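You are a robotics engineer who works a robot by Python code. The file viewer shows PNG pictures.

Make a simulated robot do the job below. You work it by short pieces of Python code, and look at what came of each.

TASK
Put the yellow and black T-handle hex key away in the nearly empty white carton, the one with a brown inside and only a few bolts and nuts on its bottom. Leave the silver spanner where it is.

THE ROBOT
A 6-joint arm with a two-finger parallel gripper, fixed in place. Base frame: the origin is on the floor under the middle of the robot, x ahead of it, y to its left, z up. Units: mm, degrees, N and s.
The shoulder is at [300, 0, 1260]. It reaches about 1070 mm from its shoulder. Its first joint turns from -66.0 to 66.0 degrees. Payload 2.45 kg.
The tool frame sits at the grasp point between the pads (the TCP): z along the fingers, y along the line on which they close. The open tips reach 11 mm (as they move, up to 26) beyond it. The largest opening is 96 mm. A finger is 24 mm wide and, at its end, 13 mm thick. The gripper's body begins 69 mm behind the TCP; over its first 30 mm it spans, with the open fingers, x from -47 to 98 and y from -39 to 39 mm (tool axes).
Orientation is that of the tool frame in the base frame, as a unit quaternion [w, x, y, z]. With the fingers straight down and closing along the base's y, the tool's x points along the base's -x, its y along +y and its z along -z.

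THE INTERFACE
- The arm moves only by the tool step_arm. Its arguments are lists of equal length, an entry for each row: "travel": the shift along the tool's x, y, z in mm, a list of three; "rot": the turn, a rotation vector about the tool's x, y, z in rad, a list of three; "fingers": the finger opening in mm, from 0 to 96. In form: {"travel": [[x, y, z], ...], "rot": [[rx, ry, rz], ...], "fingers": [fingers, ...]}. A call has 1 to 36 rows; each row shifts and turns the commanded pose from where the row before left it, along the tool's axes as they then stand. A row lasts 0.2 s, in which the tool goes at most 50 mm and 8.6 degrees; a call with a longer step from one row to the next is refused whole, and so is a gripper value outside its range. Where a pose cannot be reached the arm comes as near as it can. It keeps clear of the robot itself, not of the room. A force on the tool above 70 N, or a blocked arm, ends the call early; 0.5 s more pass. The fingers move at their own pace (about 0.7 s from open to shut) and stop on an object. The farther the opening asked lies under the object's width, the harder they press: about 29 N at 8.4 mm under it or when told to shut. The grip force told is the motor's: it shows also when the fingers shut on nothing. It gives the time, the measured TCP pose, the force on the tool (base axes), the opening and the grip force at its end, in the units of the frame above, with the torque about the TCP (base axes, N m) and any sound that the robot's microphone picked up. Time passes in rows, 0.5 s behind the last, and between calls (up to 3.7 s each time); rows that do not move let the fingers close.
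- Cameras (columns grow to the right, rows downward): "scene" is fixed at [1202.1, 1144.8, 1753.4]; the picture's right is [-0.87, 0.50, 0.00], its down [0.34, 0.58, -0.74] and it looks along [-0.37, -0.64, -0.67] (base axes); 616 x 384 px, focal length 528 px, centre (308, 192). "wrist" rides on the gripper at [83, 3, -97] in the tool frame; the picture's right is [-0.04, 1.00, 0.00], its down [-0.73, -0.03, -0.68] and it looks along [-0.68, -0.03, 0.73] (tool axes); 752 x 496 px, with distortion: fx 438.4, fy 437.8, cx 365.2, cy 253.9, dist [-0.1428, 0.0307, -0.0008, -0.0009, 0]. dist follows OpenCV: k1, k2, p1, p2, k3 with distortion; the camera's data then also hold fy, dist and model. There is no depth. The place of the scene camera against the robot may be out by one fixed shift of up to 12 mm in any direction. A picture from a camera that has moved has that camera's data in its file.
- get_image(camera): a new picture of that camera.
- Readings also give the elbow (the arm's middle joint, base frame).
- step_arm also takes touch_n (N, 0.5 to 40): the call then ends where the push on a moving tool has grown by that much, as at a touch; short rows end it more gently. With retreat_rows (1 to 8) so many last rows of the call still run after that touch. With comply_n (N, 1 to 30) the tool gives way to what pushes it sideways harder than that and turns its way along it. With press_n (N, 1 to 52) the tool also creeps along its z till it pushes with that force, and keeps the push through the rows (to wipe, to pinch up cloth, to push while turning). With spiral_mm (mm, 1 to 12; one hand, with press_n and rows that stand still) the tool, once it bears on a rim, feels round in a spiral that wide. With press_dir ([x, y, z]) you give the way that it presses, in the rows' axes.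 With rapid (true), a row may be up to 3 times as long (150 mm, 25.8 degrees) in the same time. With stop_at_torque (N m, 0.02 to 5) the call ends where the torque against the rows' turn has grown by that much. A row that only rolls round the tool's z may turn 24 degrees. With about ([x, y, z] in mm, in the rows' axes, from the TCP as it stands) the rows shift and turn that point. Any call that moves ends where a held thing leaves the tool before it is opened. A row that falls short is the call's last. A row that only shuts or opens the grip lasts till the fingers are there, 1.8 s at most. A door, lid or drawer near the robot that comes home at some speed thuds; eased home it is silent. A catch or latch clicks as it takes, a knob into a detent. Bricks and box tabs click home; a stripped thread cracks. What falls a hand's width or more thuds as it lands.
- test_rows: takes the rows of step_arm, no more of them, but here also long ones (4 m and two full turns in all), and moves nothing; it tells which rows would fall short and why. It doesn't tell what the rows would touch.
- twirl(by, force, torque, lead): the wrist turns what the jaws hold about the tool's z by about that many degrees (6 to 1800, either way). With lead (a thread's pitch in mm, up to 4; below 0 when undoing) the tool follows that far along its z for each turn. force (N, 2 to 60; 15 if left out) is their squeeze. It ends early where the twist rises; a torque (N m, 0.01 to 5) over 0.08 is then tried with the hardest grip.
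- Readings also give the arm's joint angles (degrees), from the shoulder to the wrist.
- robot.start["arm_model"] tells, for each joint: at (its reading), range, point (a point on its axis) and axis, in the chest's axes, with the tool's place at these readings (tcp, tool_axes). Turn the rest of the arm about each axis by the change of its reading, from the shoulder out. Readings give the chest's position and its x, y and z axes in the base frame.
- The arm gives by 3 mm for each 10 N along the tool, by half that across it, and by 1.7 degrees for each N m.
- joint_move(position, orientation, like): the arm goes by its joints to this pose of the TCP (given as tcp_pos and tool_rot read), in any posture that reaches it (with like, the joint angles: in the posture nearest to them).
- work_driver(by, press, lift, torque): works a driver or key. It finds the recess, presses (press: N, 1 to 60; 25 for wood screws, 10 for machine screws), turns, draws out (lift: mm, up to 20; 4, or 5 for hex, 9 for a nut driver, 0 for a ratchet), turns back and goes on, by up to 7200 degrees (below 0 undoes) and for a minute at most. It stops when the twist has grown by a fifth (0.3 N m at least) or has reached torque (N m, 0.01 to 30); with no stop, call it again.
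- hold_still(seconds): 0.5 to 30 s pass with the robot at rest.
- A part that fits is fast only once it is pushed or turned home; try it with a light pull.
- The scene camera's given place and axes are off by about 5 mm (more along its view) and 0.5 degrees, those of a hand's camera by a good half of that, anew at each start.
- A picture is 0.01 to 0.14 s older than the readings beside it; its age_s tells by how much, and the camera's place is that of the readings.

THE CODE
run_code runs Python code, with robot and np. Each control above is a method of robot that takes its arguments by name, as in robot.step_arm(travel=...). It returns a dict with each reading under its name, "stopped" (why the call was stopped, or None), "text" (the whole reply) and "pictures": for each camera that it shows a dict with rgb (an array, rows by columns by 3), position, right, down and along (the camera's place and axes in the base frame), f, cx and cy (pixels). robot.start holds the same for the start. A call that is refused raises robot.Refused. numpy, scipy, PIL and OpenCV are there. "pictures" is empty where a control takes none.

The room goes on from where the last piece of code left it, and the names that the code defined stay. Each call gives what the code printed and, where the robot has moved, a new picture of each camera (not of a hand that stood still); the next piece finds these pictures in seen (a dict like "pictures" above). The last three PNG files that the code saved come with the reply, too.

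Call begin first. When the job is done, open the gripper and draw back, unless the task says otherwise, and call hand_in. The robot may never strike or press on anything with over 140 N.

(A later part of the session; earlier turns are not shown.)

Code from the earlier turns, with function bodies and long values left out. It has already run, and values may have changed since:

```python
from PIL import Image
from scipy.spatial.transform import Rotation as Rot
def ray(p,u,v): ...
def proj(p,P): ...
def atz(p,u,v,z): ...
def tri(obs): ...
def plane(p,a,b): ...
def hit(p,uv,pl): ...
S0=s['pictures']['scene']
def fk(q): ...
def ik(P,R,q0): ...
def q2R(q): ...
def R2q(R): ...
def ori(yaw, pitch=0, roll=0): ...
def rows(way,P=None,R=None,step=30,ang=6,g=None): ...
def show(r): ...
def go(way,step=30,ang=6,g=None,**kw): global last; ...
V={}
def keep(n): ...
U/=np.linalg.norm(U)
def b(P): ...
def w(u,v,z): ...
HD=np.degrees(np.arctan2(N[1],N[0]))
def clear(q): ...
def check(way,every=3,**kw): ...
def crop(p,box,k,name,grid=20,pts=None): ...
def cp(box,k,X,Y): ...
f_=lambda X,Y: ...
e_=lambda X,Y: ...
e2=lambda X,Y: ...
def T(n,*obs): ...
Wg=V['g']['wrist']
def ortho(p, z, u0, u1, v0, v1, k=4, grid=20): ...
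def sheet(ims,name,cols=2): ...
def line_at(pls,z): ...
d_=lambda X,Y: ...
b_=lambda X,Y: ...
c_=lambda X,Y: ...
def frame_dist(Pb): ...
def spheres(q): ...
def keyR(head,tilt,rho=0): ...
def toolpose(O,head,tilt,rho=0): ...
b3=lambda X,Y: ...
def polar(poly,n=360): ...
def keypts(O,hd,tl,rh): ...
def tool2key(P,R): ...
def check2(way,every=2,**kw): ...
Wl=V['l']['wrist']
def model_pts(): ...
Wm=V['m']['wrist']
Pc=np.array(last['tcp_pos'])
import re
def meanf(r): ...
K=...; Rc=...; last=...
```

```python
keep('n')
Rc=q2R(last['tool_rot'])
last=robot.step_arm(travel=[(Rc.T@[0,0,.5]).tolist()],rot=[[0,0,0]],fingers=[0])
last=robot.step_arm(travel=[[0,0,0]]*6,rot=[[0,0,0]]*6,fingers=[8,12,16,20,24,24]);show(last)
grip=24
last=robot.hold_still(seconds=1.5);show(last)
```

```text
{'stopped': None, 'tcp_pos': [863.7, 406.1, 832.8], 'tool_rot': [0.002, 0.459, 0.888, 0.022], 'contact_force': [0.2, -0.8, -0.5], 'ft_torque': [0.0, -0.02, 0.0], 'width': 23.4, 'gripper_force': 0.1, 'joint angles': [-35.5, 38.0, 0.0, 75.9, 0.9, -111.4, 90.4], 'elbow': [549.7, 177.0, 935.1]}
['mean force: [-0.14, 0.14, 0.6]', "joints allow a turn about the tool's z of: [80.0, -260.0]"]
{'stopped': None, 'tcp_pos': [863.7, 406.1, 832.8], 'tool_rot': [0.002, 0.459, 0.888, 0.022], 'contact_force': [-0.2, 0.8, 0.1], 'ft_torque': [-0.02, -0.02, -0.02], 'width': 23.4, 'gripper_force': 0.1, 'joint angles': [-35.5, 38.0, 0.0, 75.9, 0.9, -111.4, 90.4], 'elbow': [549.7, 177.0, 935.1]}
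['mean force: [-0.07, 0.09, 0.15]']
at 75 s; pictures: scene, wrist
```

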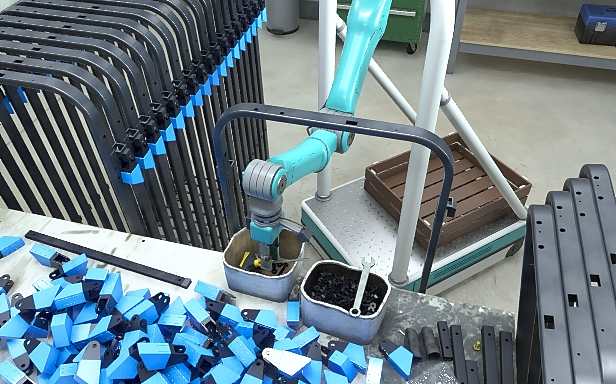

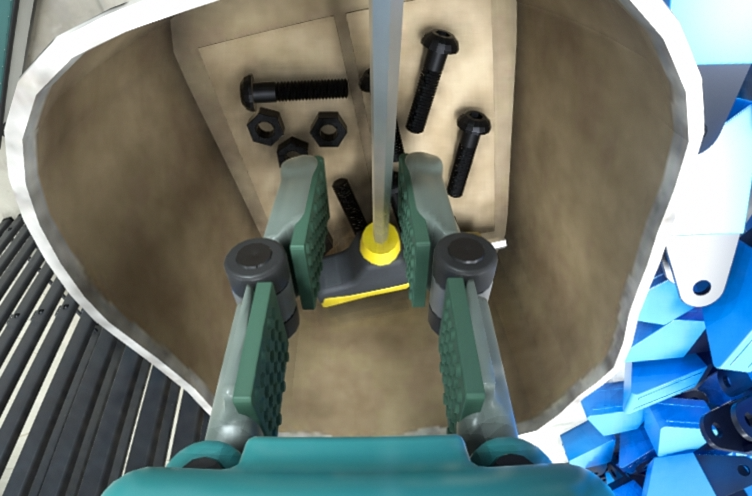

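```python
keep('o')
grip=38
last=robot.step_arm(travel=[[0,0,0]],rot=[[0,0,0]],fingers=[38])
Pc=np.array(last['tcp_pos']);Rc=q2R(last['tool_rot']);print(b(Pc))
def lean(R,deg): return Rot.from_rotvec(-U*np.radians(deg)).as_matrix()@R
print('z axis after lean',b(100*lean(Rc,20)[:,2]))
way=[(Pc+w(0,0,32),lean(Rc,2)),(Pc+w(8,3,65),lean(Rc,16)),(Pc+w(25,3,100),lean(Rc,40))]
check(way,every=1,step=15,ang=5)
```

```text
[-359.9  884.2  833.2]
z axis after lean [  0.6  38.3 -92.4]
0 [-360.  884.  844.] [ -35.   38.    0.   77.    1. -112.   91.] 0.0 wr [-361.  872. 1065.] (37, 'wrist')
1 [-360.  884.  854.] [ -35.   38.    0.   78.    1. -113.   91.] 0.0 wr [-361.  869. 1076.] (36, 'wrist')
2 [-360.  884.  865.] [ -35.   39.    0.   79.    1. -114.   91.] 0.0 wr [-361.  867. 1086.] (35, 'wrist')
3 [-357.  885.  876.] [ -35.   37.    0.   84.    2. -112.   91.] 0.0 wr [-359.  850. 1095.] (37, 'wrist')
4 [-355.  886.  887.] [ -35.   35.    0.   88.    3. -110.   91.] 0.0 wr [-356.  833. 1102.] (40, 'wrist')
5 [-352.  887.  898.] [ -35.   34.    0.   92.    4. -107.   92.] 0.0 wr [-353.  817. 1108.] (39, 'wrist')
6 [-348.  887.  905.] [ -35.   32.    0.   95.    5. -104.   92.] 0.0 wr [-350.  800. 1109.] (40, 'wrist')
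7 [-345.  887.  912.] [ -35.   30.    0.   98.    6. -101.   92.] 0.0 wr [-346.  783. 1108.] (46, 'wrist')
8 [-342.  887.  919.] [-35.  28.   0. 101.   7. -97.  93.] 0.0 wr [-343.  767. 1105.] (56, 'wrist')
9 [-338.  887.  926.] [-35.  26.   0. 104.   8. -93.  93.] 0.0 wr [-340.  752. 1102.] (67, 'wrist')
10 [-335.  887.  933.] [-35.  24.   0. 106.   9. -89.  93.] 0.0 wr [-336.  738. 1096.] (72, 'body')
min clearance (35, 'wrist') rows 11
at 75 s; pictures: scene, wrist
```

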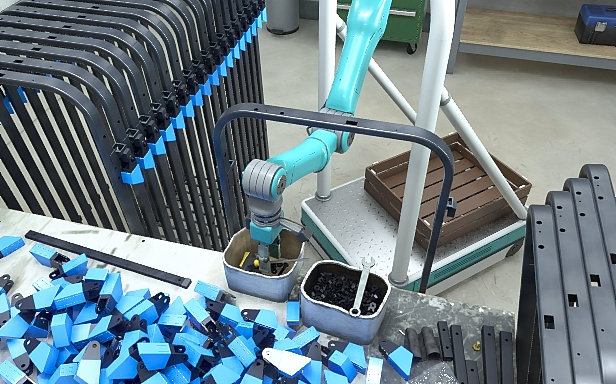

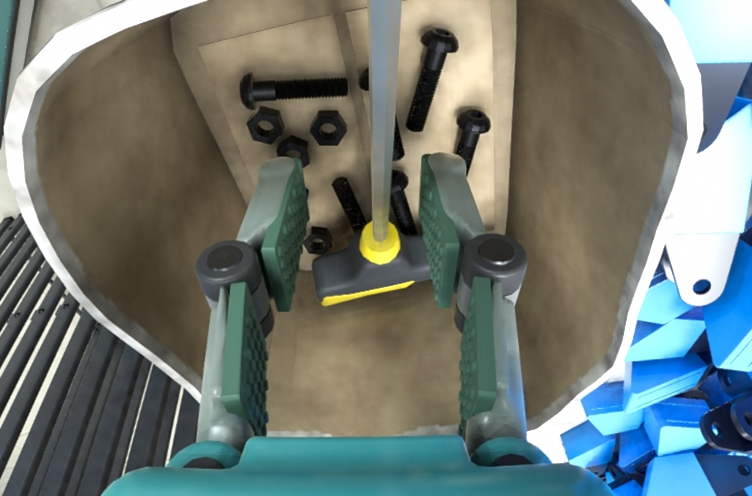

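```python
go(way,step=6,ang=2.5,touch_n=4)
```

```text
{'stopped': None, 'tcp_pos': [849.0, 424.2, 933.2], 'tool_rot': [0.094, 0.426, 0.829, 0.35], 'contact_force': [-0.5, 0.0, -0.2], 'ft_torque': [0.01, 0.01, 0.02], 'width': 37.4, 'gripper_force': 0.1, 'joint angles': [-35.0, 24.1, 0.0, 106.9, 8.6, -89.0, 92.6], 'elbow': [479.7, 126.8, 869.4]}
["joints allow a turn about the tool's z of: [80.0, -260.0]"]
at 80 s; pictures: scene, wrist
```

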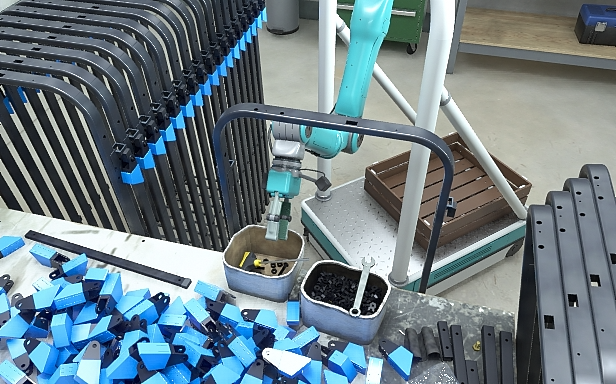

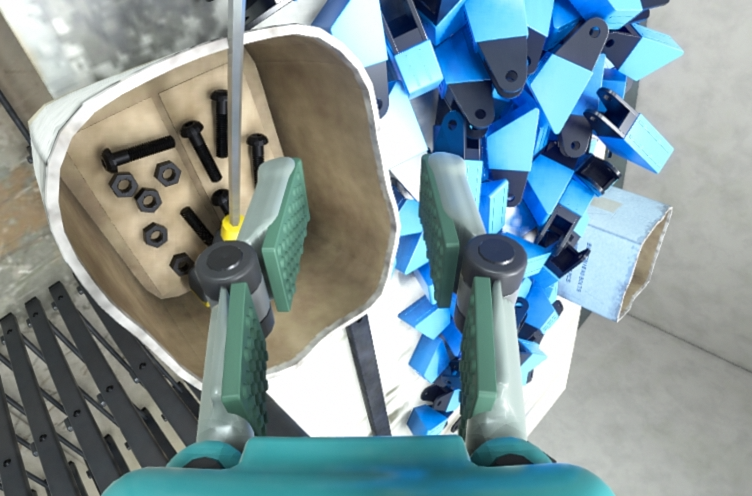

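```python
keep('p')
way=[(w(-300,888,960),ori(HD,50,110)),(w(-260,890,965),ori(HD,50,165))]
check(way,ang=7)
go(way,step=15,ang=6,touch_n=5)
grip=96
last=robot.step_arm(travel=[[0,0,0]],rot=[[0,0,0]],fingers=[96])
```

```text
0 [-318.  888.  947.] [-37.  23.   0. 109.   8. -86.  98.] 0.0 wr [-319.  728. 1100.] (80, 'body')
3 [-290.  888.  961.] [-40.  22.   0. 111.   6. -84. 118.] 0.0 wr [-290.  719. 1104.] (78, 'body')
6 [-275.  889.  963.] [-41.  22.   0. 112.   5. -84. 140.] 0.0 wr [-275.  720. 1106.] (76, 'body')
9 [-260.  890.  965.] [-43.  22.   0. 112.   3. -84. 162.] 0.0 wr [-260.  720. 1107.] (71, 'cam')
min clearance (71, 'cam') rows 10
{'stopped': None, 'tcp_pos': [794.3, 477.0, 965.1], 'tool_rot': [-0.12, 0.777, 0.465, 0.408], 'contact_force': [0.8, -0.2, 0.0], 'ft_torque': [0.0, -0.02, -0.01], 'width': 37.4, 'gripper_force': 0.0, 'joint angles': [-43.0, 21.9, 0.0, 112.4, 3.4, -84.0, 162.3], 'elbow': [450.7, 138.2, 859.0]}
["joints allow a turn about the tool's z of: [10.0, -330.0]"]
at 85 s; pictures: scene, wrist
```

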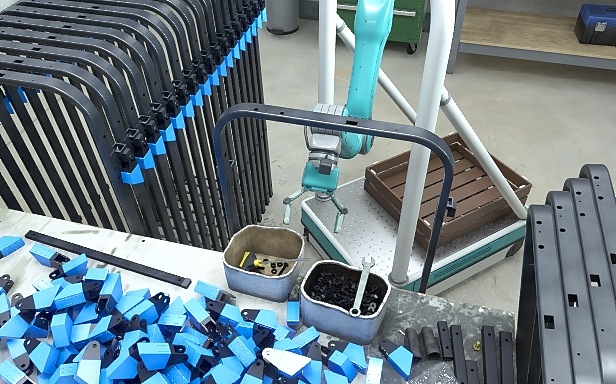

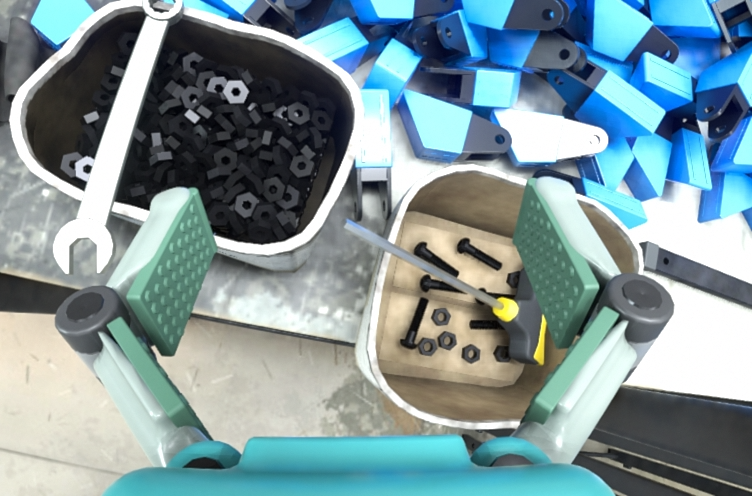

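```python
keep('q')
way=[(w(-245,700,970),ori(HD,50,165))]
check(way)
go(way,step=20,touch_n=6)
last=robot.hold_still(seconds=3);show(last)
sc=robot.get_image(camera='scene')['pictures']['scene']
sheet([Image.fromarray(p['rgb']).crop((200,90,470,360)).resize((810,810),Image.LANCZOS) for p in (S0,sc)],'a.png')
```

```text
0 [-257.  863.  966.] [-43.  19.   0. 117.   3. -86. 162.] 0.0 wr [-257.  693. 1108.] (69, 'cam')
3 [-251.  782.  968.] [-43.  11.   0. 129.   3. -91. 162.] 0.0 wr [-251.  612. 1110.] (86, 'cam')
6 [-245.  700.  970.] [-43.   3.   0. 141.   3. -94. 162.] 0.0 wr [-245.  530. 1112.] (145, 'cam')
min clearance (69, 'cam') rows 7
{'stopped': None, 'tcp_pos': [653.6, 348.2, 969.3], 'tool_rot': [-0.121, 0.774, 0.469, 0.407], 'contact_force': [0.0, -0.4, 0.5], 'ft_torque': [-0.02, 0.02, -0.01], 'width': 96.3, 'gripper_force': 0.1, 'joint angles': [-42.8, 2.5, 0.0, 141.6, 3.7, -93.9, 162.4], 'elbow': [344.4, 39.4, 818.4]}
["joints allow a turn about the tool's z of: [10.0, -330.0]"]
{'stopped': None, 'tcp_pos': [653.3, 348.7, 969.0], 'tool_rot': [-0.121, 0.774, 0.469, 0.407], 'contact_force': [-0.3, -0.4, 0.8], 'ft_torque': [0.02, 0.0, -0.02], 'width': 96.3, 'gripper_force': 0.0, 'joint angles': [-42.9, 2.4, 0.0, 141.6, 3.6, -93.8, 162.4], 'elbow': [344.4, 39.4, 818.4]}
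['mean force: [-0.13, -0.08, 0.16]']
at 97 s; pictures: scene, wrist, a.png
```

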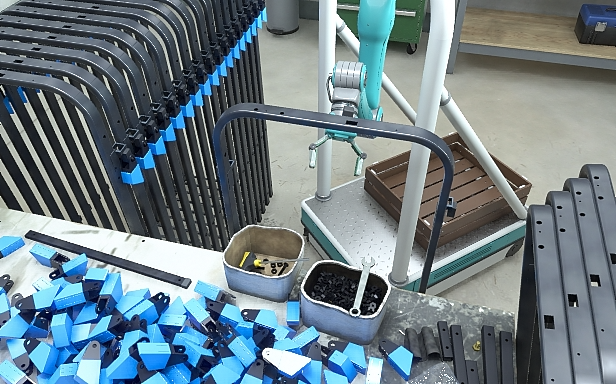

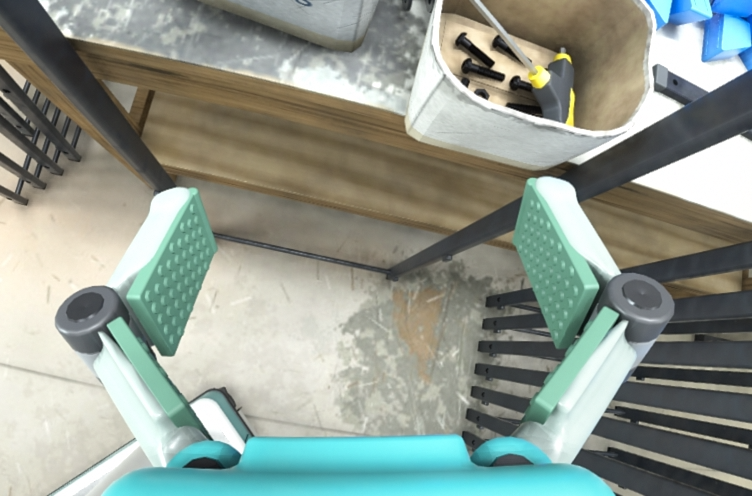

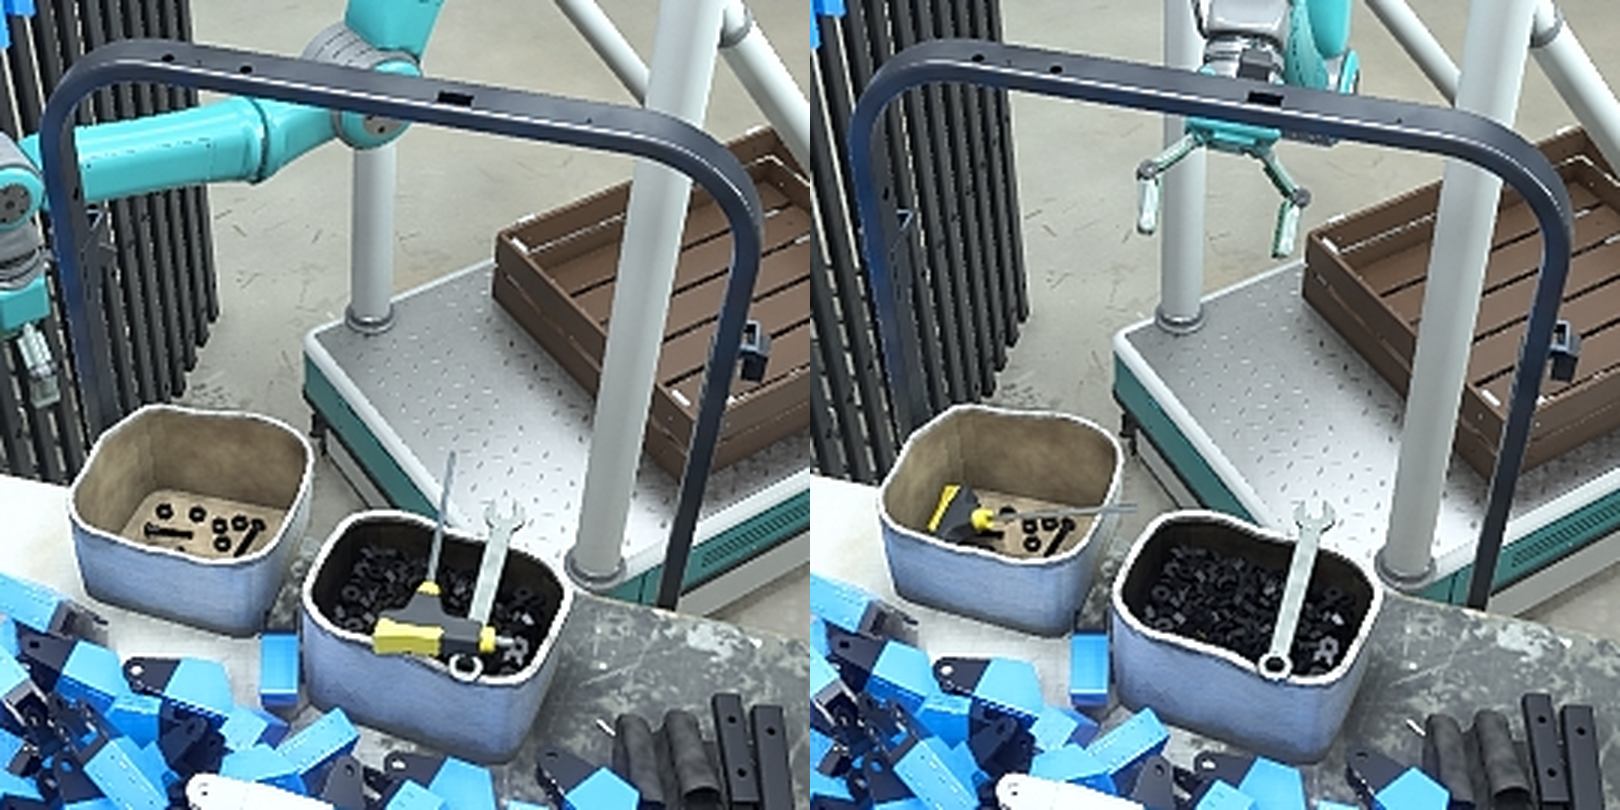

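Request:
hand_in()

```text
Handed in.
```

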